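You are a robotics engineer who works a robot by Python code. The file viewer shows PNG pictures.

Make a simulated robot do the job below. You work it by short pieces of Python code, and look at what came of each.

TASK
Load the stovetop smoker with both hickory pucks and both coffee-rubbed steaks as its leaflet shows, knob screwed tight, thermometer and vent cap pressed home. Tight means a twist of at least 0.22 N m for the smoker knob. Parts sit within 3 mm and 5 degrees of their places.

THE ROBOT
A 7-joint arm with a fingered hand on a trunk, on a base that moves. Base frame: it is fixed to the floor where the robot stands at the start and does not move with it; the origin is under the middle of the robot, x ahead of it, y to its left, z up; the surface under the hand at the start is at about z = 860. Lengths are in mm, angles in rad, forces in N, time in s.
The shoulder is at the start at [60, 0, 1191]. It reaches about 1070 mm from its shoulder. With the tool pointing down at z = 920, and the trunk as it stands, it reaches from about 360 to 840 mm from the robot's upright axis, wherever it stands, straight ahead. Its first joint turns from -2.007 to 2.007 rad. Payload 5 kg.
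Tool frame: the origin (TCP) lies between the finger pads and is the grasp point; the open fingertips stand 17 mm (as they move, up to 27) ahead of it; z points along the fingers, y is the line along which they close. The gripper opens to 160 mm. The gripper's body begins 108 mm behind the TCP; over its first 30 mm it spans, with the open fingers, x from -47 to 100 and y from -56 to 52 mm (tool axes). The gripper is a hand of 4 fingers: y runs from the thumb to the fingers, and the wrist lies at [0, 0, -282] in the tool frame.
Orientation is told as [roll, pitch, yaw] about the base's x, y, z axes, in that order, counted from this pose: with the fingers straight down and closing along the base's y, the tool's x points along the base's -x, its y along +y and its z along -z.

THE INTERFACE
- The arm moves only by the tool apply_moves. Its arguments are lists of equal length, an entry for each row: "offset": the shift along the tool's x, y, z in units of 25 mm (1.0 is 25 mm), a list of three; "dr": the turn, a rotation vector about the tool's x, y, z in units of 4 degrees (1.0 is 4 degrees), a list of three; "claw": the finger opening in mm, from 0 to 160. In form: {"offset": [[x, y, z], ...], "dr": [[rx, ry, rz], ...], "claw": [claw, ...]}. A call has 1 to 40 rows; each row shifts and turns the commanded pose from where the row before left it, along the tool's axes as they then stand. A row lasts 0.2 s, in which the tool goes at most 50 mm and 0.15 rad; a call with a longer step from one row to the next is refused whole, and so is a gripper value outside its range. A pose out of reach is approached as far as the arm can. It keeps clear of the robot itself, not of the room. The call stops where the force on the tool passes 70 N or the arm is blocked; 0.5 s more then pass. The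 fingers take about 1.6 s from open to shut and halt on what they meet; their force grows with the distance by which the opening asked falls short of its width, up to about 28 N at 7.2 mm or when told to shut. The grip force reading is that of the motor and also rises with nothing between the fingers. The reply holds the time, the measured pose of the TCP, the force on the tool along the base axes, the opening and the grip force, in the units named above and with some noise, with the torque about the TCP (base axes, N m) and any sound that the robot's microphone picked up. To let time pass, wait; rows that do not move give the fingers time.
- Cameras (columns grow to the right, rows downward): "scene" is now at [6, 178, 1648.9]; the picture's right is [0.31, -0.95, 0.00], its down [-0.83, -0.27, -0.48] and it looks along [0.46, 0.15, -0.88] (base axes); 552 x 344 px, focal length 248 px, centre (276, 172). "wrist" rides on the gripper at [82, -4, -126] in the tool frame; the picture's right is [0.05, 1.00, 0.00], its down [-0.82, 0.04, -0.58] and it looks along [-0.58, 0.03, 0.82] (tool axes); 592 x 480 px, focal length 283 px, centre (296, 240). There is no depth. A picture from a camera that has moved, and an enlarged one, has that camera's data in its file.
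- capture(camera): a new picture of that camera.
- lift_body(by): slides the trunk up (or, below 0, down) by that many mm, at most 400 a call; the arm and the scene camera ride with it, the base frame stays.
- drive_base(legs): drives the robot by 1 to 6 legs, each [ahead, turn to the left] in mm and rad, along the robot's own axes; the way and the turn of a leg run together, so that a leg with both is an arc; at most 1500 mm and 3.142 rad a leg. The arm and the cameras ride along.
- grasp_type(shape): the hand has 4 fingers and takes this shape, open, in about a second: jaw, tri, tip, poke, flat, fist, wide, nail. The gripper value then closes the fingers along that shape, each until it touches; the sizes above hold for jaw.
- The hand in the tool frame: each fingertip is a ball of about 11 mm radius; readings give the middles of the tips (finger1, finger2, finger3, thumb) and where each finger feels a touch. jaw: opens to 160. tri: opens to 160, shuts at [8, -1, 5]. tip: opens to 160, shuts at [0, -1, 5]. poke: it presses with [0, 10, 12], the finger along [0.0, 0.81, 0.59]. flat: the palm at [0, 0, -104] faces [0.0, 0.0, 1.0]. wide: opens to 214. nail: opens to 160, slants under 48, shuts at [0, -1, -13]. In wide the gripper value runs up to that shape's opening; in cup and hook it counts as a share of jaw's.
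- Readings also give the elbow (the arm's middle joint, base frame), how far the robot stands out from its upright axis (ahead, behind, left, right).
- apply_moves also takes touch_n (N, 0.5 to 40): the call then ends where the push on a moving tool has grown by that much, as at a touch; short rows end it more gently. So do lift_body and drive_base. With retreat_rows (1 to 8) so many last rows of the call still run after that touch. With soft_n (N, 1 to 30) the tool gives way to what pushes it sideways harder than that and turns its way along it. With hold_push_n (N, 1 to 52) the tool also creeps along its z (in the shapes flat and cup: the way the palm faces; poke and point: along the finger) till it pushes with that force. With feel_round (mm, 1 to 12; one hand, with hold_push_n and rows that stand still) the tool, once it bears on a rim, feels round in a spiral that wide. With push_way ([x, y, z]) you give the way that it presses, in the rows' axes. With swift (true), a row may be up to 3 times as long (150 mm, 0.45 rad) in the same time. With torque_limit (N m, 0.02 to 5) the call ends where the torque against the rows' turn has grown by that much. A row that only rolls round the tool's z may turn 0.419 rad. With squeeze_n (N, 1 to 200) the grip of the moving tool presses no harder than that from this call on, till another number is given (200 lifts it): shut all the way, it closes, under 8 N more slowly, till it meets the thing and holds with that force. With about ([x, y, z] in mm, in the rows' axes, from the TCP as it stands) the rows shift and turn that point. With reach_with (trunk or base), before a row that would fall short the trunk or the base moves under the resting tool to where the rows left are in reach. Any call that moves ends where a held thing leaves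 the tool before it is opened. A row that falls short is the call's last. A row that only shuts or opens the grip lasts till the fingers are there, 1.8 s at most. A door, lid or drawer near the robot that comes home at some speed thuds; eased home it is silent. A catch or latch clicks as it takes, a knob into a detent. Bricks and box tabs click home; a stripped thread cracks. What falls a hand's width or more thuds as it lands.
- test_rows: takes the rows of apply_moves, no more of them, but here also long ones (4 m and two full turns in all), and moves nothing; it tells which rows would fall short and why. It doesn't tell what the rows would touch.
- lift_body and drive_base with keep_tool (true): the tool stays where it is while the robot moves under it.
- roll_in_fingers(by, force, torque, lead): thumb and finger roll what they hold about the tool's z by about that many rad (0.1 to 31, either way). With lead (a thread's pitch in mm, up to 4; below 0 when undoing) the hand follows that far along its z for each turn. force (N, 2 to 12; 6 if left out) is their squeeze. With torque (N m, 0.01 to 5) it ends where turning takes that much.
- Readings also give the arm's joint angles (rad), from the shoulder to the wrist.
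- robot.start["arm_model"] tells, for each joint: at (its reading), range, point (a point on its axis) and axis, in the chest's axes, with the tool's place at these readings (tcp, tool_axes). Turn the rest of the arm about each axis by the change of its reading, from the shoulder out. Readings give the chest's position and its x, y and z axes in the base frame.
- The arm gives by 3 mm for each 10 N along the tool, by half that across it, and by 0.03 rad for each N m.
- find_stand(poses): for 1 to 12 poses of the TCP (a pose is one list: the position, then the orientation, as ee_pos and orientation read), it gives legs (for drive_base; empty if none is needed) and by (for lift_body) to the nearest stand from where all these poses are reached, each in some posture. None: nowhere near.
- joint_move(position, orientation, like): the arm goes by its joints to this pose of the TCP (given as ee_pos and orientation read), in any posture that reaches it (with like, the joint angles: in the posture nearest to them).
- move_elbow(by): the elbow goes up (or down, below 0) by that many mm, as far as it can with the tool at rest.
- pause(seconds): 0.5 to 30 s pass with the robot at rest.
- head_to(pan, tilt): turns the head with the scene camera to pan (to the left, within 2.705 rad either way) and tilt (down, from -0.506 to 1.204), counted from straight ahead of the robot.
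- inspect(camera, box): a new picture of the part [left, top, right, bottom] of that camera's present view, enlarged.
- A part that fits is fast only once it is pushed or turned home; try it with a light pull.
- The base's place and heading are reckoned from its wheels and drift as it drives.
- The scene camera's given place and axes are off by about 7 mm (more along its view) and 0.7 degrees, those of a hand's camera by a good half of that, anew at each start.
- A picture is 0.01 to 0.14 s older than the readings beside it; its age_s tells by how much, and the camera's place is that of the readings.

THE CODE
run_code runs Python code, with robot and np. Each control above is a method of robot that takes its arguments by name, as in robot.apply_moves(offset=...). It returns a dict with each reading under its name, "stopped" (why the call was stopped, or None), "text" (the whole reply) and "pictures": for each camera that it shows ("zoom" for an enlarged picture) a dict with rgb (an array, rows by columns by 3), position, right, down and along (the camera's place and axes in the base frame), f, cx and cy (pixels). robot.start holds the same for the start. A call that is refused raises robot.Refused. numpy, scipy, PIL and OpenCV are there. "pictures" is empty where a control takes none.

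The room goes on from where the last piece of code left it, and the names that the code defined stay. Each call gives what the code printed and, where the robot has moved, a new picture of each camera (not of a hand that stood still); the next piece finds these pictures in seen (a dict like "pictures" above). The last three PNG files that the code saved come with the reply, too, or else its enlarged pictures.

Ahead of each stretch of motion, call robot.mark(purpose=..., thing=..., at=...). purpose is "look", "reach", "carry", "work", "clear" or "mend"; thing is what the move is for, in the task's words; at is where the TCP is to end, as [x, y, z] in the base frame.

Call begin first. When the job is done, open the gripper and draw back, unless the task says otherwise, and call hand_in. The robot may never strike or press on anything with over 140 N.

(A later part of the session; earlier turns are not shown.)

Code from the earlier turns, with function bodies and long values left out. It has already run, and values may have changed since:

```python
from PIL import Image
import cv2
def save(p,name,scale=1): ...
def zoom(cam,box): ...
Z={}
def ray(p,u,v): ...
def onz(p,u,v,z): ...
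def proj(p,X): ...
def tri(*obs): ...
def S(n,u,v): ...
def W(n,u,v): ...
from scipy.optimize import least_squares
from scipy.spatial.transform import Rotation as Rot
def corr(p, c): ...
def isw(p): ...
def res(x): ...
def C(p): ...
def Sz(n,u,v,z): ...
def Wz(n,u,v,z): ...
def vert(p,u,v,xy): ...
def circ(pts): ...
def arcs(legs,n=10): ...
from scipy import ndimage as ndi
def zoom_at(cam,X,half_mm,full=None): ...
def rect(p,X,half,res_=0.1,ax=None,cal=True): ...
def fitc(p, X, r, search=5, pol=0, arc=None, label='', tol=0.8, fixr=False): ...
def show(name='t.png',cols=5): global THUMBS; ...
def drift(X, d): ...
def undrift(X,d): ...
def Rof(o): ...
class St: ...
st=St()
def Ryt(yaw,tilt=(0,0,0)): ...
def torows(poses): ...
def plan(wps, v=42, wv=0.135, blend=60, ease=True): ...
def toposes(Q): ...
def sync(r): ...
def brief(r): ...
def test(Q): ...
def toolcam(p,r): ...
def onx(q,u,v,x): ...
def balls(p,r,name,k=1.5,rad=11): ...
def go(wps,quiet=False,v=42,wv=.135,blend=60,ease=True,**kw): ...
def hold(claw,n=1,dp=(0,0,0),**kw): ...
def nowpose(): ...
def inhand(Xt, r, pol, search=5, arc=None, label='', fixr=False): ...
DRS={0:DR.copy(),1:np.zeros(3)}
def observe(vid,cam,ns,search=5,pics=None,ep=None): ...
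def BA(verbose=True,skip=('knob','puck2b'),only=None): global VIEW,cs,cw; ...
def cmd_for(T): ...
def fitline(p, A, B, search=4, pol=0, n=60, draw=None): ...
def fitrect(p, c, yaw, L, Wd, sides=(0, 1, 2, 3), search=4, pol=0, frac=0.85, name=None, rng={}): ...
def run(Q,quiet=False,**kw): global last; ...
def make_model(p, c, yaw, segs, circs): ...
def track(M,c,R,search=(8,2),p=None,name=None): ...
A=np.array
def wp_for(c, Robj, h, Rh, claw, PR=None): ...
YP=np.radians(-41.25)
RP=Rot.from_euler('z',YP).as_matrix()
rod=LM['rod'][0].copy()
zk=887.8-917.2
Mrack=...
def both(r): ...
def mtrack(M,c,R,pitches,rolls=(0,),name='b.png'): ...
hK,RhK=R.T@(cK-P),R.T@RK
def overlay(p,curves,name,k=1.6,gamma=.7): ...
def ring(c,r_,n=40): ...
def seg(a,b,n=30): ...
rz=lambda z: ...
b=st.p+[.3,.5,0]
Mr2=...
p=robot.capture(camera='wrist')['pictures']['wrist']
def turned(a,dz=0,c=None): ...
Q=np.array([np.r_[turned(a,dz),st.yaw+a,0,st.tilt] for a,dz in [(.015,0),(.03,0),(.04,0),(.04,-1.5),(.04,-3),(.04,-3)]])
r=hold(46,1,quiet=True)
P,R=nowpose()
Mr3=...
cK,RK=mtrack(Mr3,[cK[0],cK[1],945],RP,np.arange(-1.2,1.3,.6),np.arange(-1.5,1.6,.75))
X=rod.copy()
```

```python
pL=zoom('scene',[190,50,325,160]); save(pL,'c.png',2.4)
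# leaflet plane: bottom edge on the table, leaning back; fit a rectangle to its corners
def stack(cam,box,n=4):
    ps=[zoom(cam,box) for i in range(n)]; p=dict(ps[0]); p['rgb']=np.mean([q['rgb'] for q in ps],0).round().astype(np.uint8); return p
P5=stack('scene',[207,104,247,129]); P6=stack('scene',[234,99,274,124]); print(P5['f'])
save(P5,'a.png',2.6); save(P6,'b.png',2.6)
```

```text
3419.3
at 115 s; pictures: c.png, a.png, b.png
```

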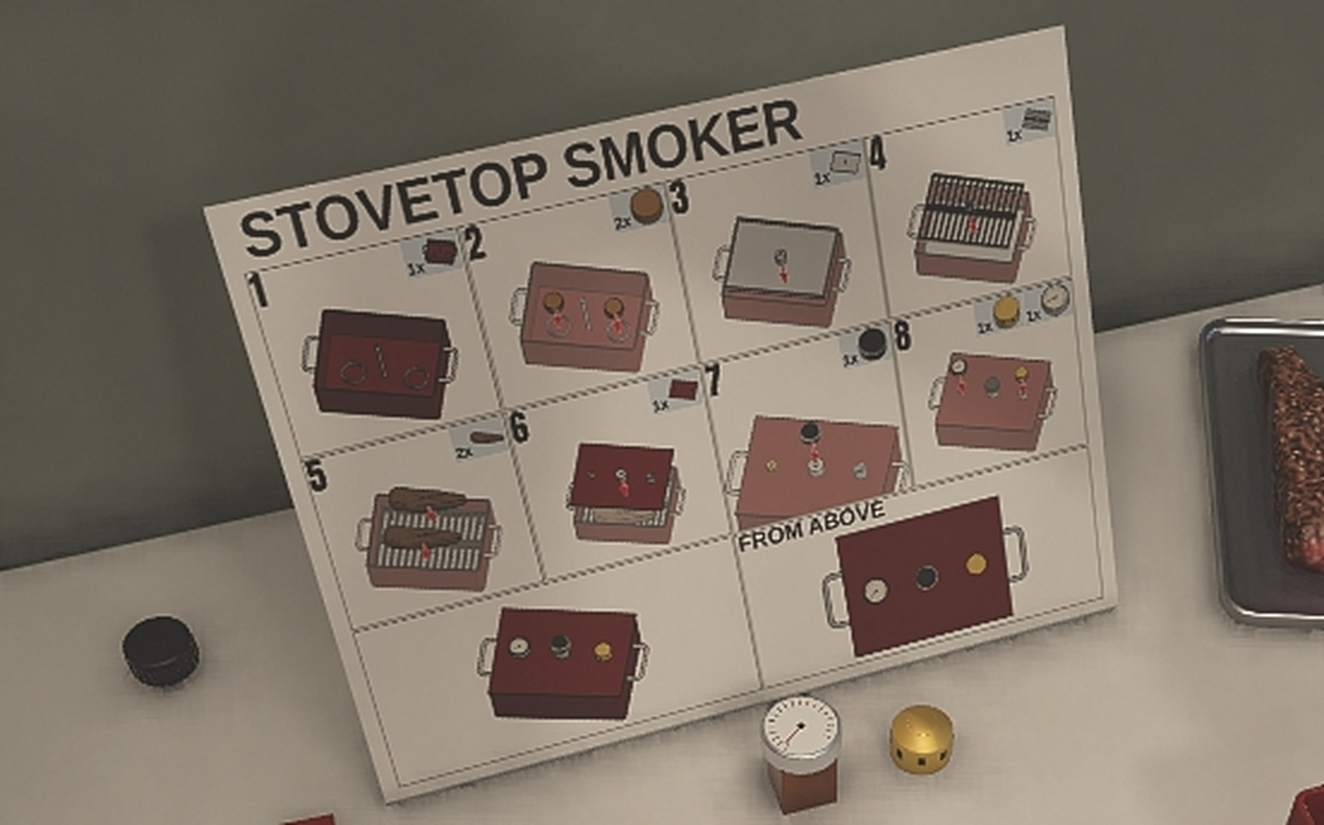

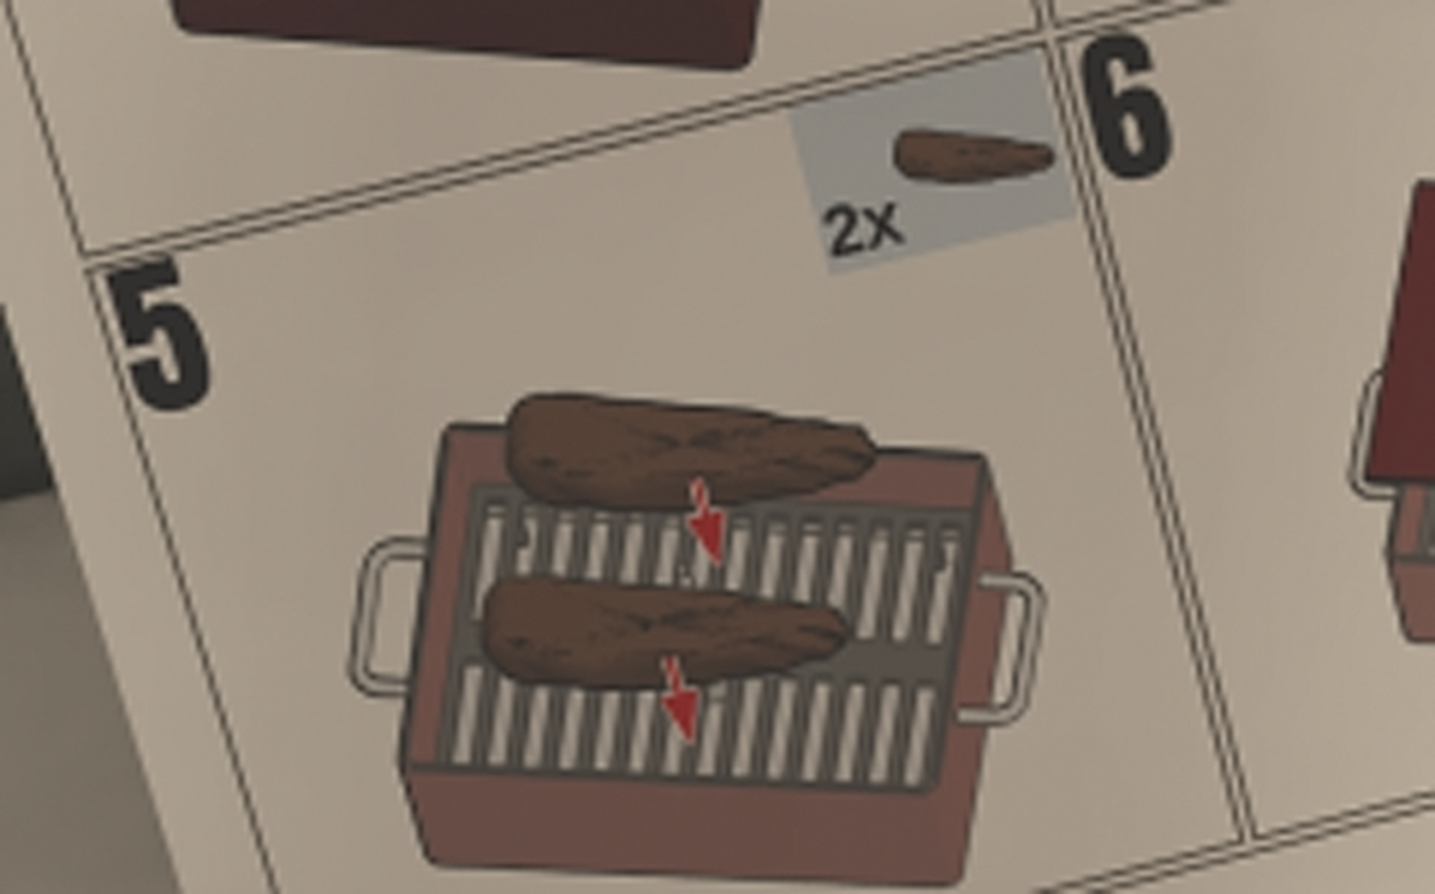

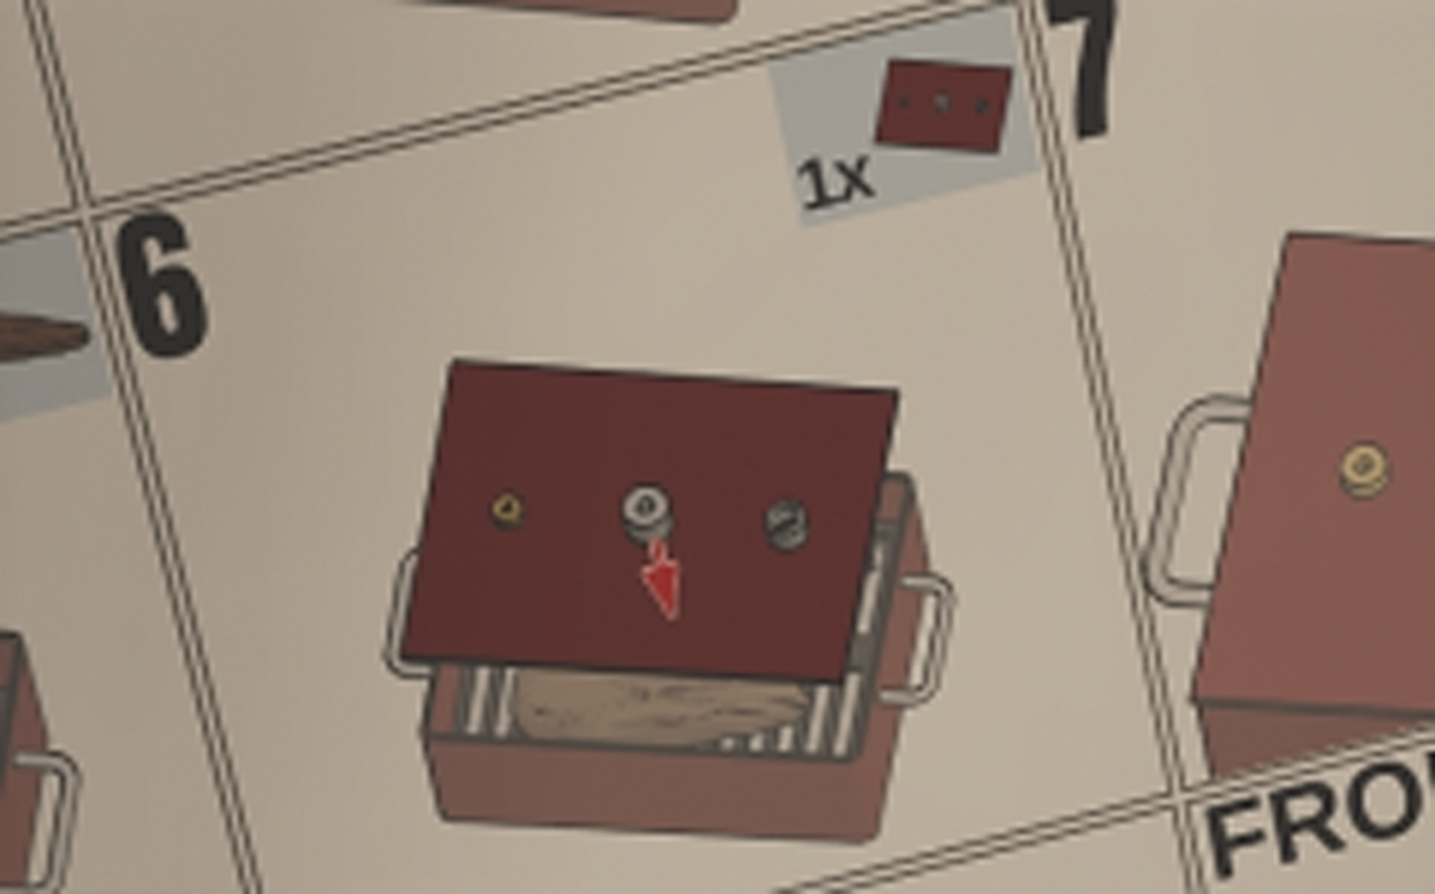

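```python
# leaflet plane from its four corners
qL=C(pL); cn=np.array([(387,803),(1117,605),(1064,25),(203,207)])/2.4
def lf(x):
    o=np.array([x[0],x[1],859.]); e=np.array([np.cos(x[2]),np.sin(x[2]),0]); g=np.array([-e[1]*np.sin(x[3]),e[0]*np.sin(x[3]),np.cos(x[3])]); return o,e,g
def rs_(x):
    o,e,g=lf(x); return (proj(qL,[o,o+e*x[4],o+e*x[4]+g*x[5],o+g*x[5]])-cn).ravel()
s=least_squares(rs_,[494,572,-.72,.6,410,300]); print(s.x,np.abs(s.fun).max()); Lo,Le,Lg=lf(s.x); Ln=np.cross(Le,Lg); LEAF=s.x
def toleaf(p,u,v,k=2.6):
    o,d=ray(C(p),u/k,v/k); X=o+d*((Lo-o)@Ln)/(d@Ln); return np.array([(X-Lo)@Le,(X-Lo)@Lg])
def panel(p,c,half=45):
    X=Lo+Le*c[0]+Lg*c[1]; return rect(p,X,half,.1,ax=(Le,Lg))[0]
c5=toleaf(P5,692,640);c6=toleaf(P6,660,610); print(c5,c6)
save(np.hstack([panel(P5,c5),panel(P6,c6)]),'a.png')
PS=stack('scene',[322,86,388,138],2)
im=np.hstack([rect(PS,[985,235,880],125,.3)[0],rect(Z['s1_steak'],[985,235,880],125,.3)[0]]); save(im,'b.png')
```

```text
[491.01 581.51  -0.69   0.51 421.64 302.37] 0.26582051020436026
[ 57.77 131.03] [159.36 128.7 ]
at 115 s; pictures: a.png, b.png
```

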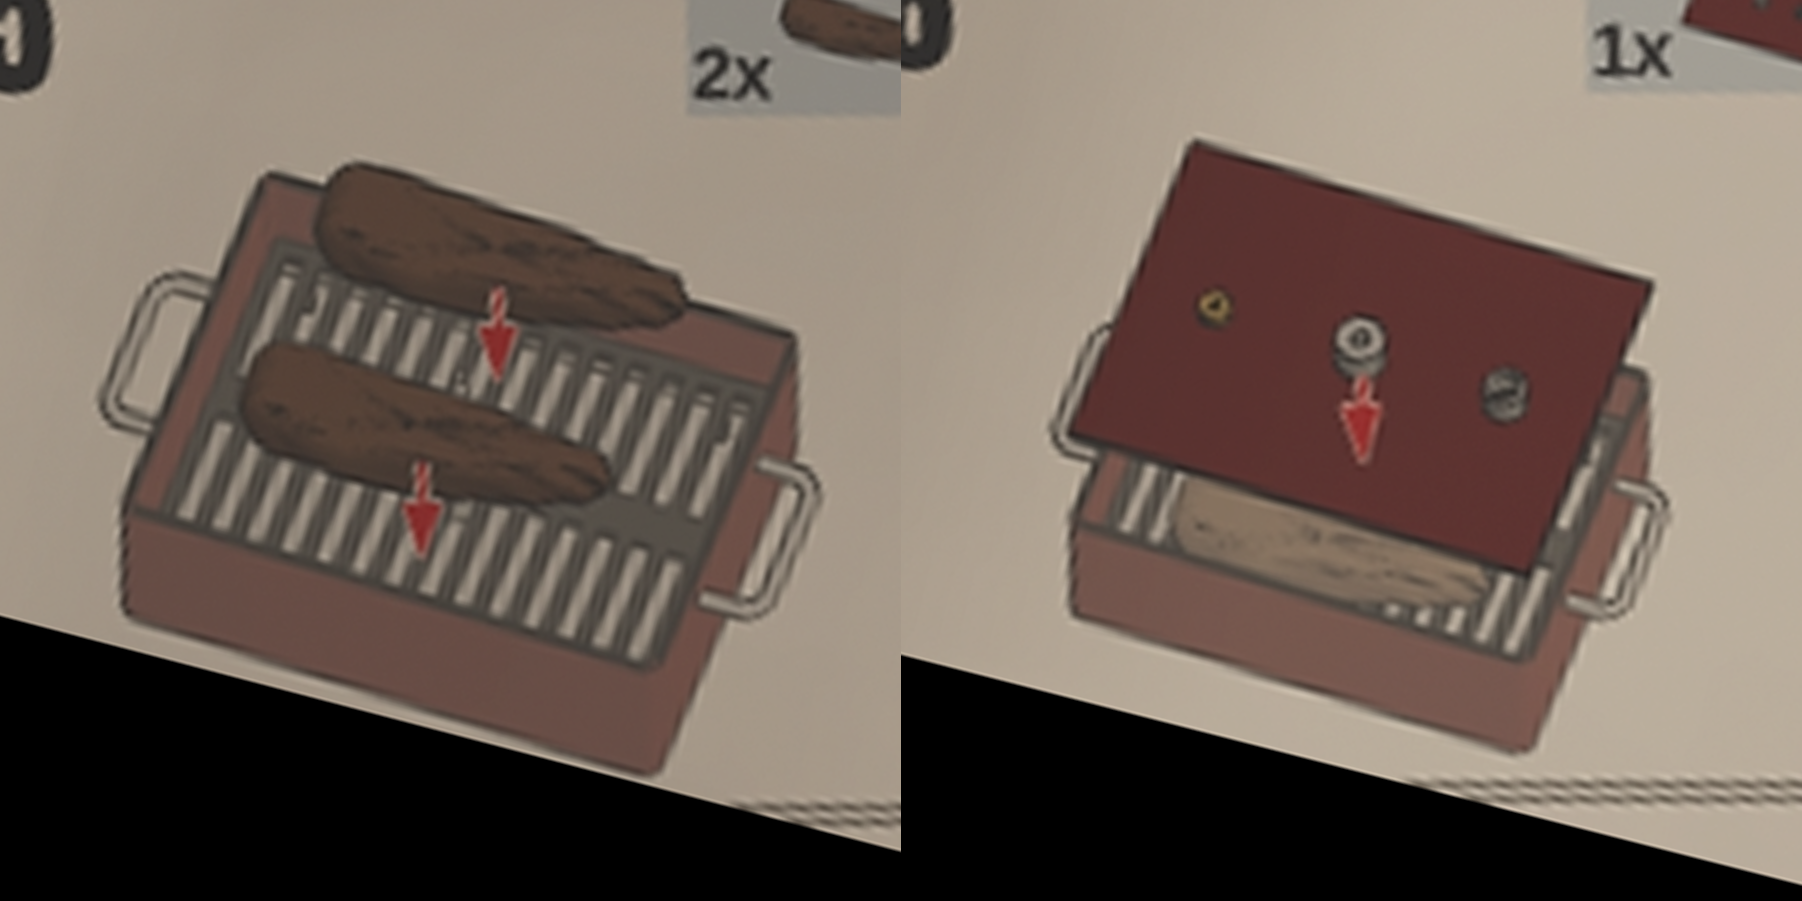

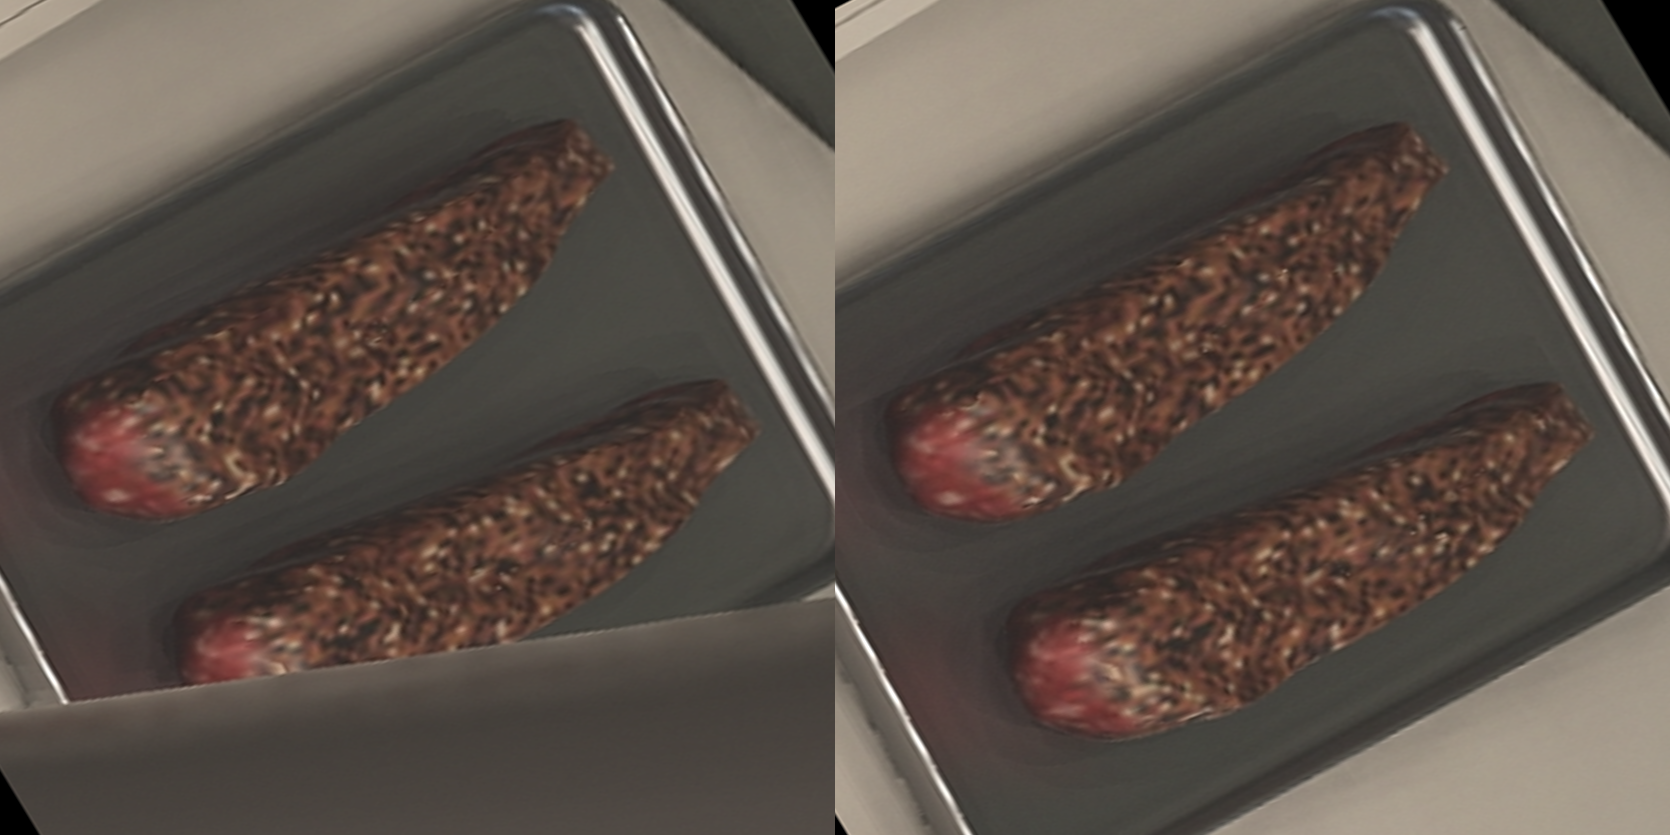

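```python
yS=np.radians(29.5); G=np.array([938,249,0.]); b=st.p.copy()
robot.mark(purpose='reach',thing='coffee-rubbed steak',at=[938,249,882])
wps=[(b+[0,0,115],st.yaw+.05,46,st.tilt),((b+G)/2*[1,1,0]+[0,0,1050],-.8,70,[0,0,0]),(G+[0,0,1030],yS,80,[0,0,0]),(G+[0,0,975],yS,80,[0,0,0])]
Q=plan(wps,blend=35,wv=.14); r=test(plan(wps+[(G+[0,0,880],yS,60,[0,0,0])],blend=35))
if r['text'].startswith('every'):
    r=run(Q); Z['w12']=stack('wrist',[120,20,470,400],2); save(Z['w12'],'a.png',2); print(nowpose()[0])
```

```text
27 every row is in reach
fingertips at the last pose, as now bent (base frame): [[895.0, 263.0, 873.0], [920.0, 278.0, 873.0], [947.0, 292.0, 873.0], [954.0, 218.0, 875.0]]
time: 120.2
ee_pos: [934.7, 249.5, 973.2]
orientation: [0.005, 0.001, 0.515]
ft_force: [0.2, 0.4, 0.0]
torque: [0.0, -0.01, -0.01]
grip_width: 78.3
finger_force: 0.1
fingertips: [[29.9, 50.0, 5.8], [0.2, 50.7, 5.8], [-30.3, 50.0, 6.2], [-0.1, -52.0, 3.7]]
joint angles: [0.611, 0.979, 0.154, 1.004, -0.527, 1.384, -2.103]
joints allow a turn about the tool's z of: [6.283, -1.047]
meas-cmd [-3.3  0.5 -1.8] [0.22 0.19 0.01] stopped None
[935.75 250.16 972.28]
at 120 s; pictures: scene, wrist, a.png
```

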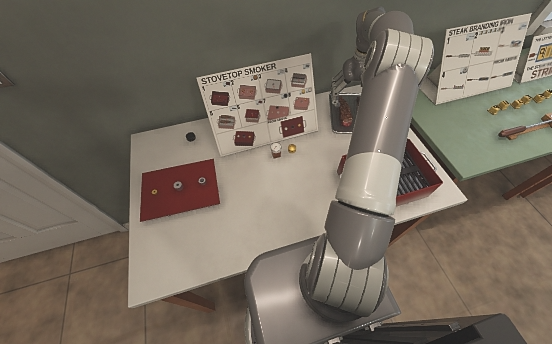

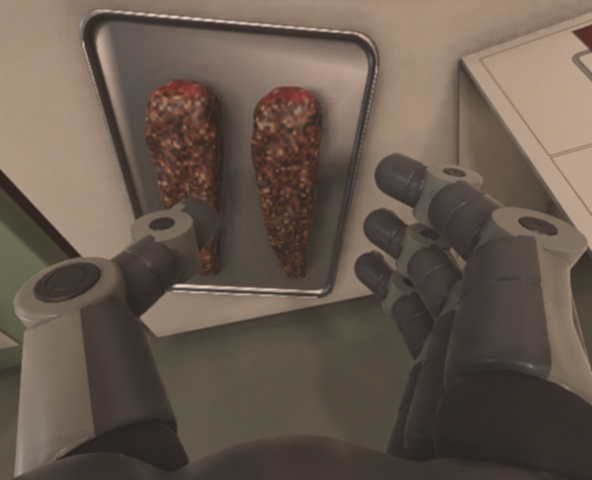

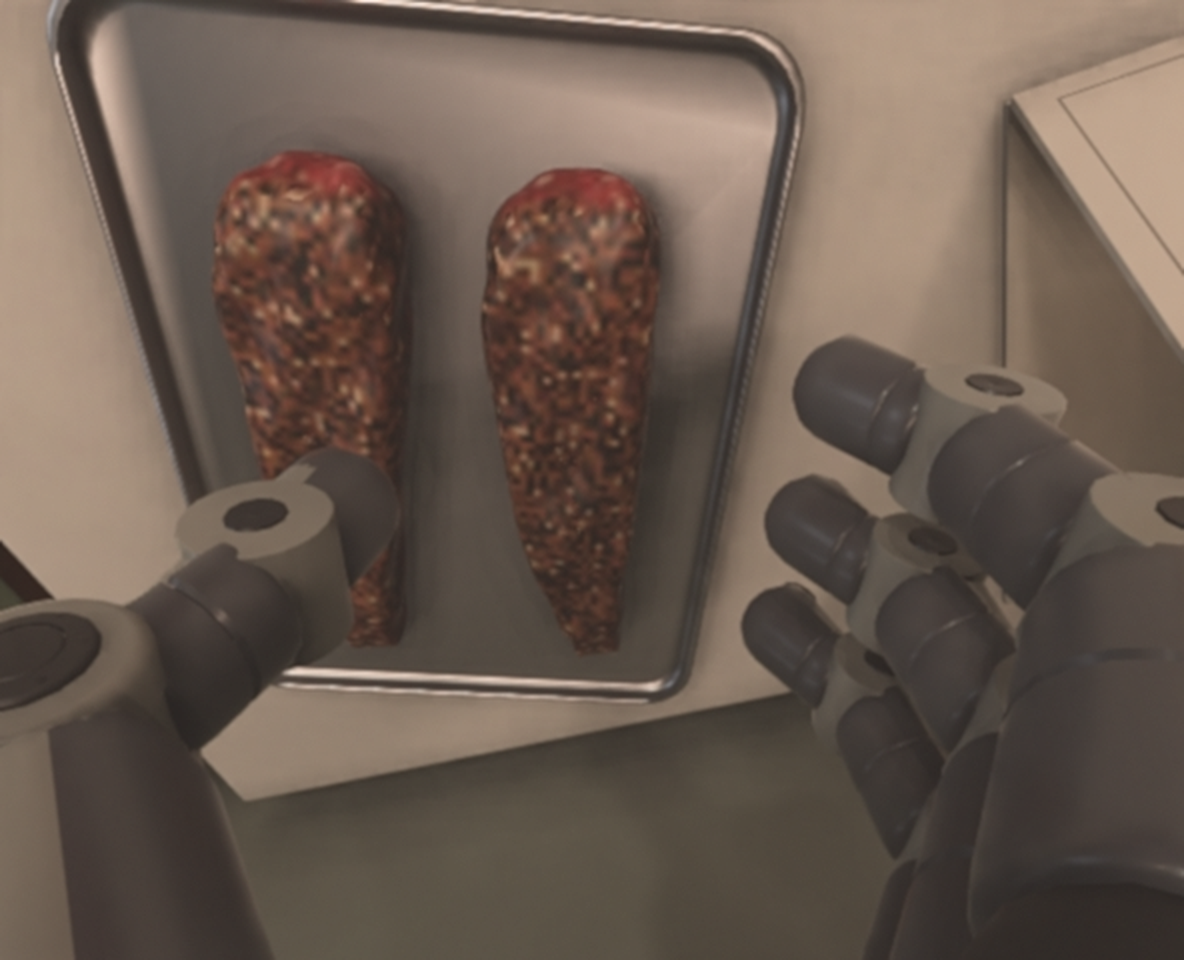

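```python
def to_now(p,ep):
    q=dict(C(p))
    if ep in DRS:
        d=DRS[ep]; Rz=Rot.from_euler('z',d[2]).as_matrix(); q['position']=drift(q['position'],d)
        for k in ('right','down','along'): q[k]=Rz@q[k]
    return q
def steakmask(p,thr):
    a=cv2.GaussianBlur(p['rgb'].astype(np.float32),(0,0),1.2); ch=(a[...,0]-a[...,1])/(a[...,0]+a[...,1]+10)
    m=(ch>thr).astype(np.uint8); m=cv2.morphologyEx(m,cv2.MORPH_CLOSE,cv2.getStructuringElement(cv2.MORPH_ELLIPSE,(9,9))); m=ndi.binary_fill_holes(m).astype(np.uint8)
    return cv2.morphologyEx(m,cv2.MORPH_OPEN,np.ones((5,5),np.uint8)),ch
ims=[]
for k,thr in [('w12',.115),('s1_steak',.06),('w_steak',.13),('w8',.13),('w5',.13)]:
    m,ch=steakmask(Z[k],thr); im=Z[k]['rgb'].copy(); cv2.drawContours(im,cv2.findContours(m,cv2.RETR_EXTERNAL,cv2.CHAIN_APPROX_NONE)[0],-1,(0,255,0),1)
    ims.append(np.pad(im,((0,480-im.shape[0]),(0,592-im.shape[1]),(0,0))))
save(np.vstack([np.hstack(ims[:3]),np.hstack(ims[3:]+[ims[0]*0])]),'a.png')
e=np.array([np.cos(yS),np.sin(yS),0]); f_=np.array([-e[1],e[0],0])
im=rect(Z['w12'],G+25*e-35*f_+[0,0,877],115,.2,ax=(e,f_))[0].copy()
for i in range(0,im.shape[0],50): im[i,::4]=255; im[::4,i]=255
save(im,'b.png')
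```

```text
at 120 s; pictures: a.png, b.png
```

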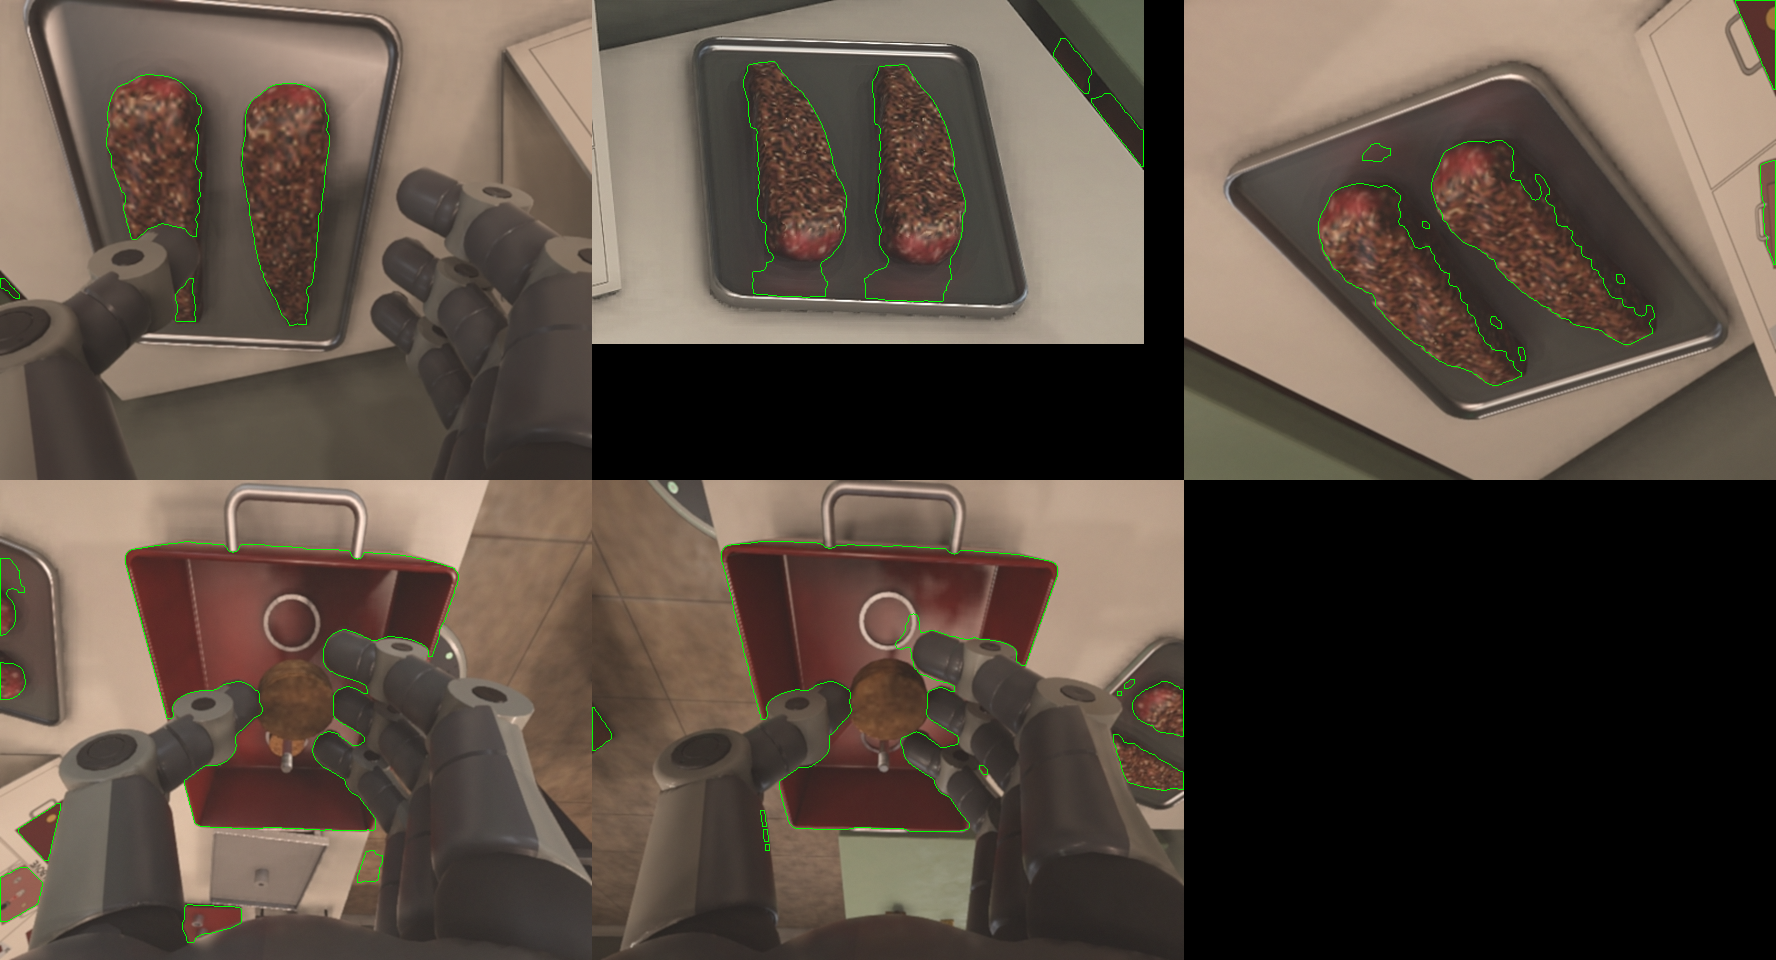

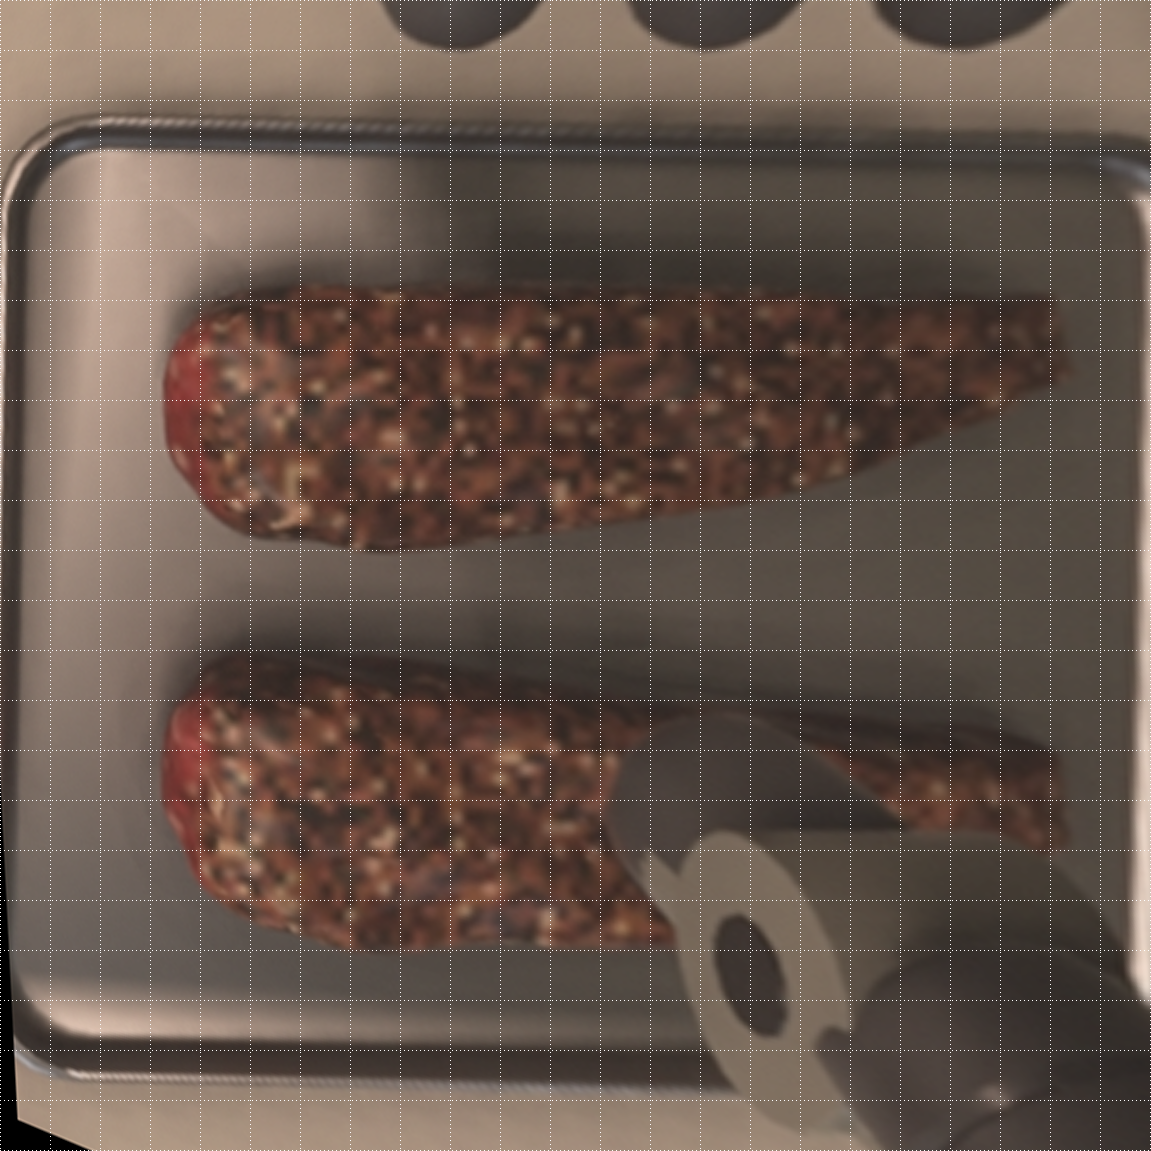

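```python
qa=to_now(Z['w12'],2); qb=to_now(Z['s1_steak'],1)
def patch(q,X,half=9,rs=.5,ax=None):
    im=rect(q,X,half,rs,ax=ax,cal=False)[0].astype(float).sum(2); im=ndi.gaussian_filter(im,1.6)-ndi.gaussian_filter(im,8); im-=im.mean(); return im/np.linalg.norm(im)
for s_,t_ in [(-35,-3),(-15,-3),(0,-3),(20,-2),(40,0),(60,2),(80,5),(100,9),(0,10),(0,-16),(-20,-78),(0,-80)]:
    best=[]
    for z in np.arange(872,906,.5):
        for dt in (-1.5,-.75,0,.75,1.5):
            X=G+s_*e+t_*f_+[0,0,z]; best.append(((patch(qa,X,ax=(e,f_))*patch(qb,X+dt*f_,ax=(e,f_))).sum(),z,dt))
    print(s_,t_,np.round(max(best),2))
```

```text
-35 -3 [  0.87 894.     0.  ]
-15 -3 [  0.86 894.     0.  ]
0 -3 [  0.83 892.5    0.  ]
20 -2 [  0.92 891.5    0.75]
40 0 [  0.87 894.5    0.75]
60 2 [  0.9  893.5    0.75]
80 5 [  0.93 891.     0.75]
100 9 [  0.84 888.5    0.  ]
0 10 [  0.94 891.5    0.75]
0 -16 [  0.81 892.5    0.75]
-20 -78 [  0.93 894.5    0.  ]
0 -80 [  0.87 892.5    0.  ]
at 120 s; pictures: none, as the robot has not moved
```

```python
# outline in the steak frame (origin G, axis yS): s, left, right, top, bottom
ST=np.array([[-57.4,6,-8,22,8],[-55,13,-15,27,4],[-50,17.5,-21,30.5,1.5],[-42,21,-26.5,32.5,0],[-28,23,-28,33.5,0],[-14,23,-30,33.5,0],[0,23,-29,32,0],[20,23,-26.2,31.5,0],[40,23,-23,33.5,0],[60,22.6,-20,33,0],[80,22,-15,30.5,0],[100,21.5,-5.6,28,1],[112,21,0,25,3],[120,20,4,20,6]])
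def loft(n=3.):
    s=np.unique(np.r_[ST[:,0],np.arange(-56,120,3.)]); L,Rr_,T_,B_=[np.interp(s,ST[:,0],ST[:,j]) for j in range(1,5)]; t=np.linspace(0,2*np.pi,48,endpoint=False)
    cx=np.sign(np.cos(t))*np.abs(np.cos(t))**(2/n); cz=np.sign(np.sin(t))*np.abs(np.sin(t))**(2/n)
    return np.stack([np.repeat(s[:,None],48,1),(L+Rr_)[:,None]/2+(L-Rr_)[:,None]/2*cx,(T_+B_)[:,None]/2+(T_-B_)[:,None]/2*cz],-1)
SM=loft(); SP=SM.reshape(-1,3); ar=(SM[:,:,1].max(1)-SM[:,:,1].min(1))*(SM[:,:,2].max(1)-SM[:,:,2].min(1))*np.gradient(SM[:,0,0]); print('com',(SM.mean(1)*ar[:,None]).sum(0)/ar.sum())
def outline(uv,shape):
    m=np.zeros(shape[:2],np.uint8); uv=uv.reshape(SM.shape[0],-1,2)
    for i in range(len(uv)-1): cv2.fillConvexPoly(m,cv2.convexHull((uv[i:i+2].reshape(-1,2)*16).astype(np.int32)),1,cv2.LINE_8,4)
    return cv2.findContours(m,cv2.RETR_EXTERNAL,cv2.CHAIN_APPROX_NONE)[0]
def draw(im,uv,col=(0,255,0)):
    for c in outline(uv,im.shape):
        for x,y in c[::5,0]: cv2.circle(im,(int(x),int(y)),1,col,-1)
I5,I6=panel(P5,c5).copy(),panel(P6,c6).copy()
az,el=np.radians(20),np.radians(56)
def aff(s): return s*np.array([[np.cos(az),np.sin(az),0],[np.sin(az)*np.sin(el),-np.cos(az)*np.sin(el),-np.cos(el)]])
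def place(u0,w0,a): return (SP-[32.5,0,0])@Rot.from_euler('z',a,degrees=True).as_matrix().T+[u0,w0,0]
ims=[]
for (u0,w0,a,hv) in [(2,2.5,0,85),(2,2.5,-2,85)]:
    a5,a6=I5.copy(),I6.copy()
    for sg in (1,-1): draw(a5,(place(u0,w0+sg*52.5,a)+[0,0,hv-40])@aff(2.113).T+[460.5,421])
    draw(a6,(place(u0,w0-52.5,a)+[0,0,-40])@aff(1.789).T+[1359.5-901,449.4])
    ims.append(np.hstack([a5[130:600,200:750],a6[330:800,150:700]]))
save(np.vstack(ims),'a.png',1.5)
```

```text
com [21.24 -0.27 16.08]
at 120 s; pictures: a.png
```

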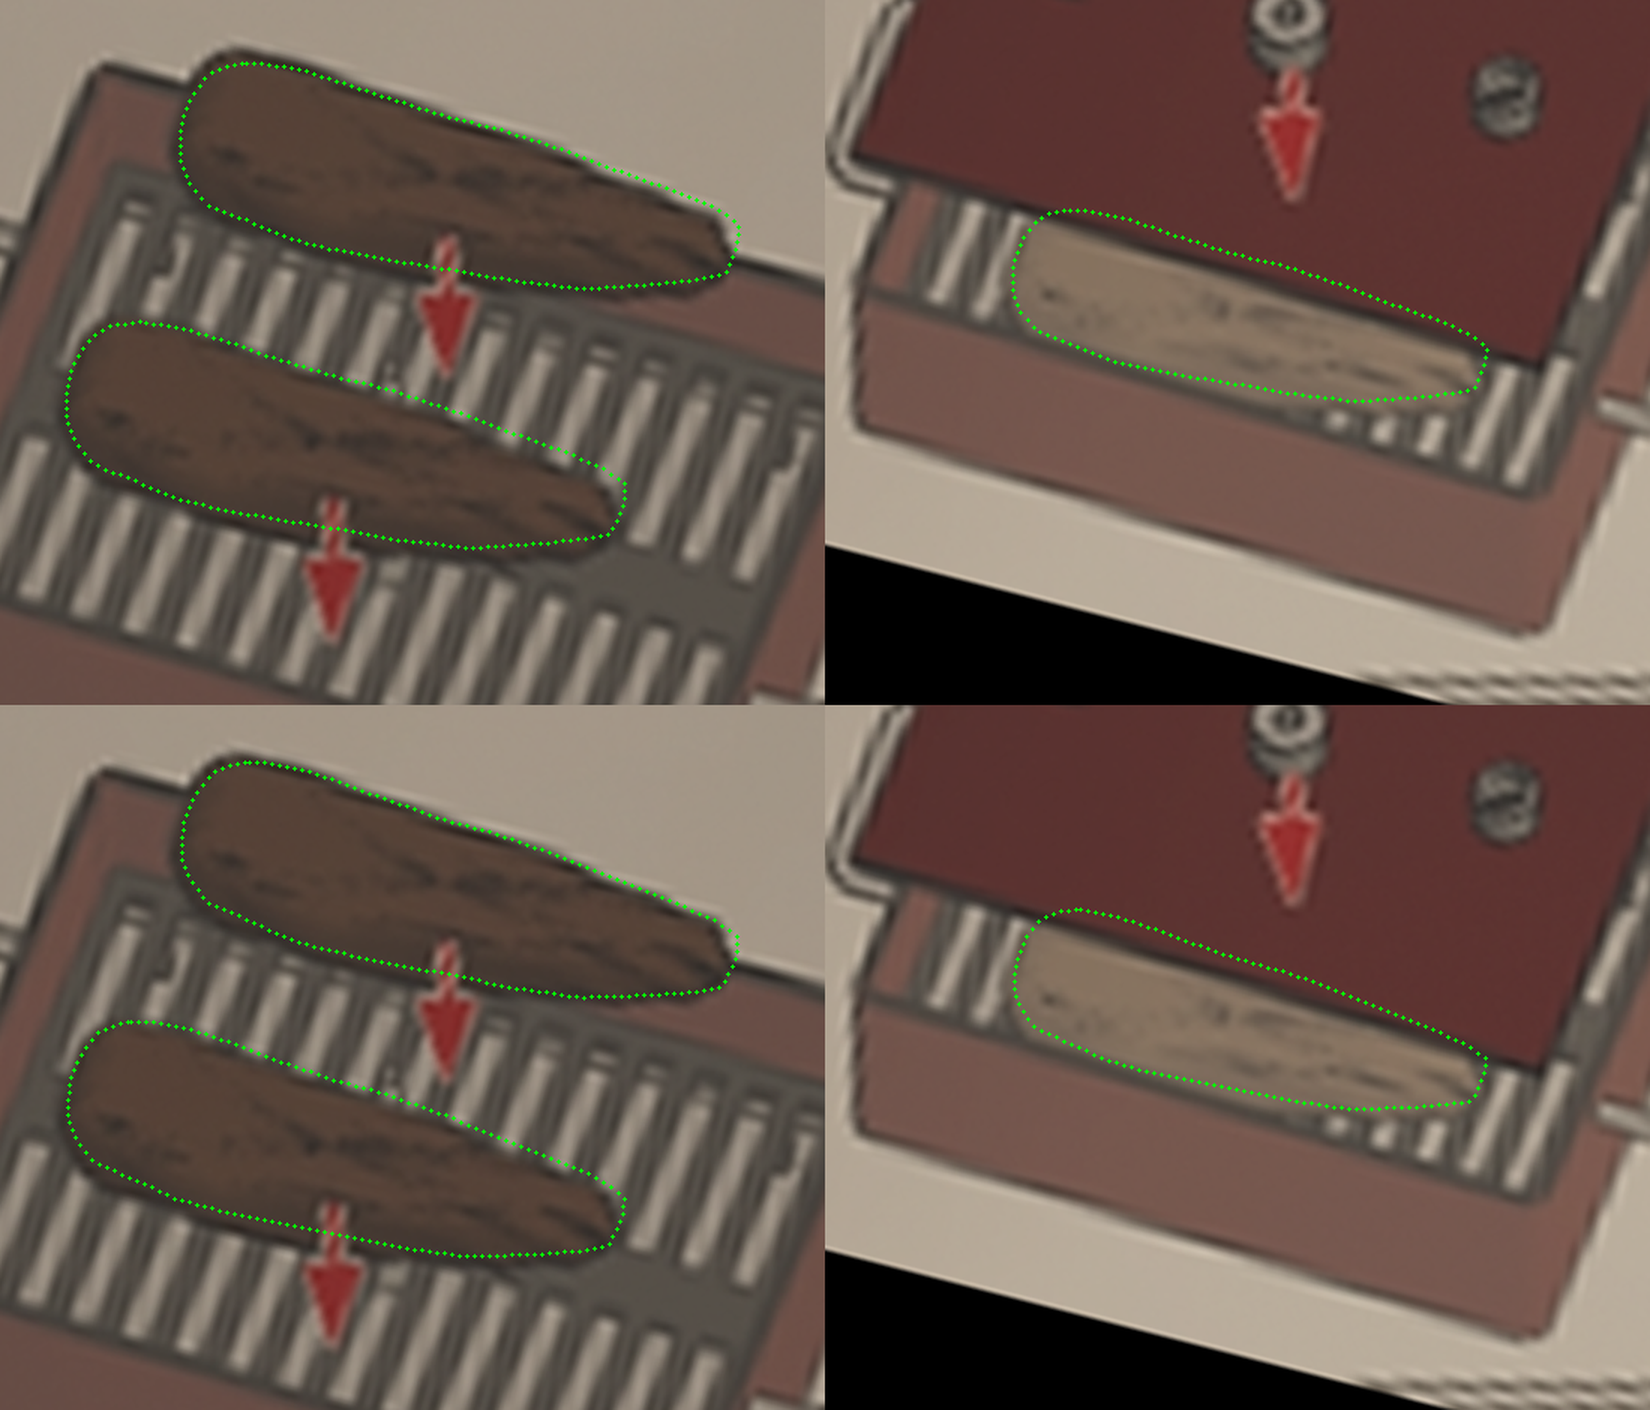

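```python
T=G+4*e-0.7*f_+[0,0,884.5]; c_=cmd_for(T)+[-.5,0,0]
r=go([(c_+[0,0,40],yS,58,[0,0,0]),(c_,yS,58,[0,0,0])],v=20,blend=10,touch_n=3); P,R=nowpose(); print(P,T)
def show_steak(poses,name='a.png',p=None,k=2):
    p=p or robot.capture(camera='wrist')['pictures']['wrist']; q=C(p); im=cv2.resize((255*(p['rgb']/255.)**.75).astype(np.uint8),None,fx=k,fy=k,interpolation=cv2.INTER_CUBIC)
    for c,Rs in poses: draw(im,proj(q,SP@Rs.T+c)*k)
    Image.fromarray(im).save(name)
RS=Rot.from_euler('z',yS).as_matrix(); cS=G+[0,0,860.5]
show_steak([(cS,RS)])
```

```text
time: 124.2
ee_pos: [940.9, 248.2, 887.3]
orientation: [0.003, 0.001, 0.515]
ft_force: [-0.2, 0.6, 0.7]
torque: [-0.05, -0.01, 0.02]
grip_width: 58.7
finger_force: 0.0
fingertips: [[30.0, 40.2, 5.5], [-0.1, 40.1, 6.7], [-29.7, 39.9, 6.0], [-0.4, -41.0, 4.3]]
touch: [-, -, -, [1.1, -55.7, -2.2]]
joint angles: [0.614, 1.103, 0.155, 0.995, -0.499, 1.243, -2.047]
joints allow a turn about the tool's z of: [5.76, -1.047]
meas-cmd [-2.67 -1.01  0.08] [0.12 0.13 0.01] stopped None
[941.1  248.21 885.06] [941.83 250.36 884.5 ]
at 124 s; pictures: scene, wrist, a.png
```

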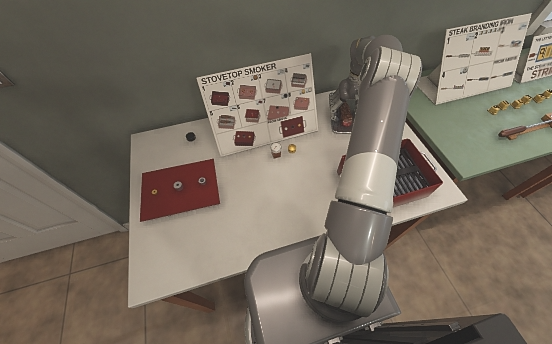

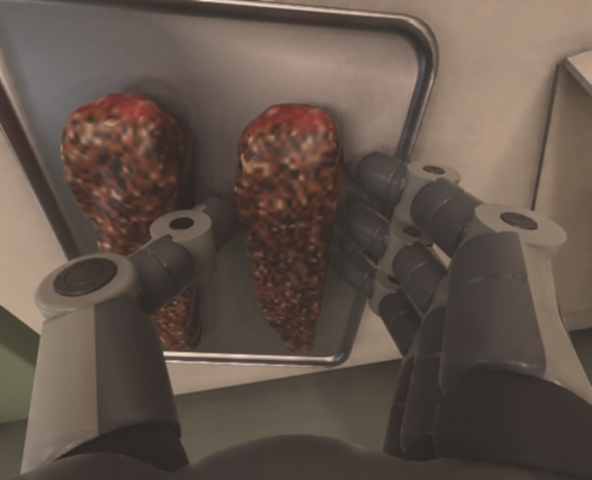

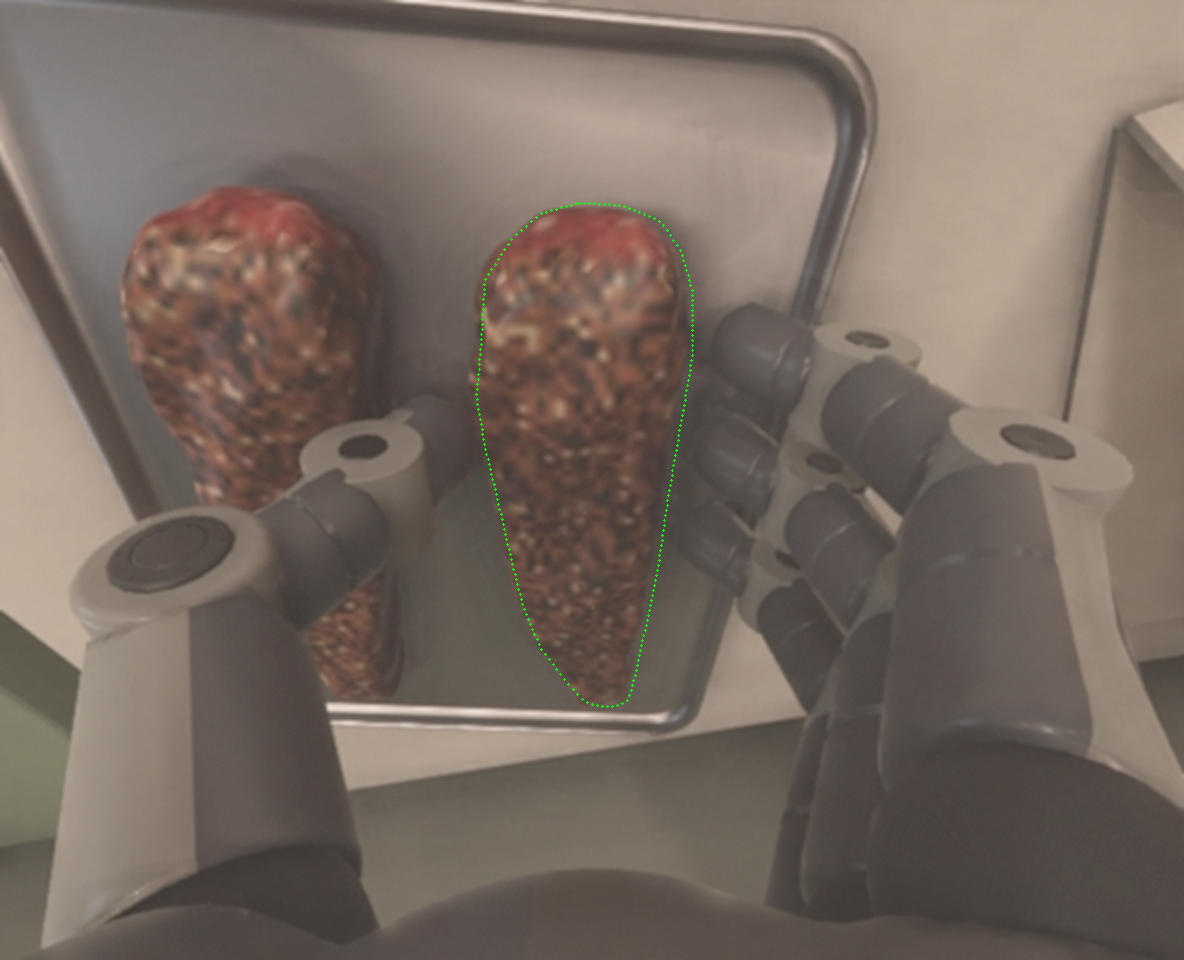

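```python
REF1=stack('wrist',[180,80,420,370],2); REF1pose=(cS-1.2*f_,RS)
r=hold(30,4,squeeze_n=12)
```

```text
time: 125.5
ee_pos: [941.0, 247.8, 887.1]
orientation: [0.005, 0.001, 0.515]
ft_force: [0.0, -0.1, 0.4]
mean force: [-0.21, -0.1, 0.63]
torque: [-0.01, -0.01, -0.04]
grip_width: 46.1
finger_force: 12.4
fingertips: [[30.3, 33.9, 5.8], [0.1, 33.7, 6.4], [-29.8, 34.3, 5.5], [-0.2, -35.2, 4.2]]
touch: [[30.3, 24.8, 6.7], [0.1, 26.1, 8.0], [-30.6, 25.0, 7.3], [1.7, -26.9, 6.6]]
joint angles: [0.614, 1.105, 0.155, 0.995, -0.497, 1.243, -2.049]
joints allow a turn about the tool's z of: [5.76, -1.047]
meas-cmd [-2.57 -1.41 -0.12] [0.22 0.19 0.01] stopped None
at 126 s; pictures: scene, wrist, 567_zoom.png, 568_zoom.png
```

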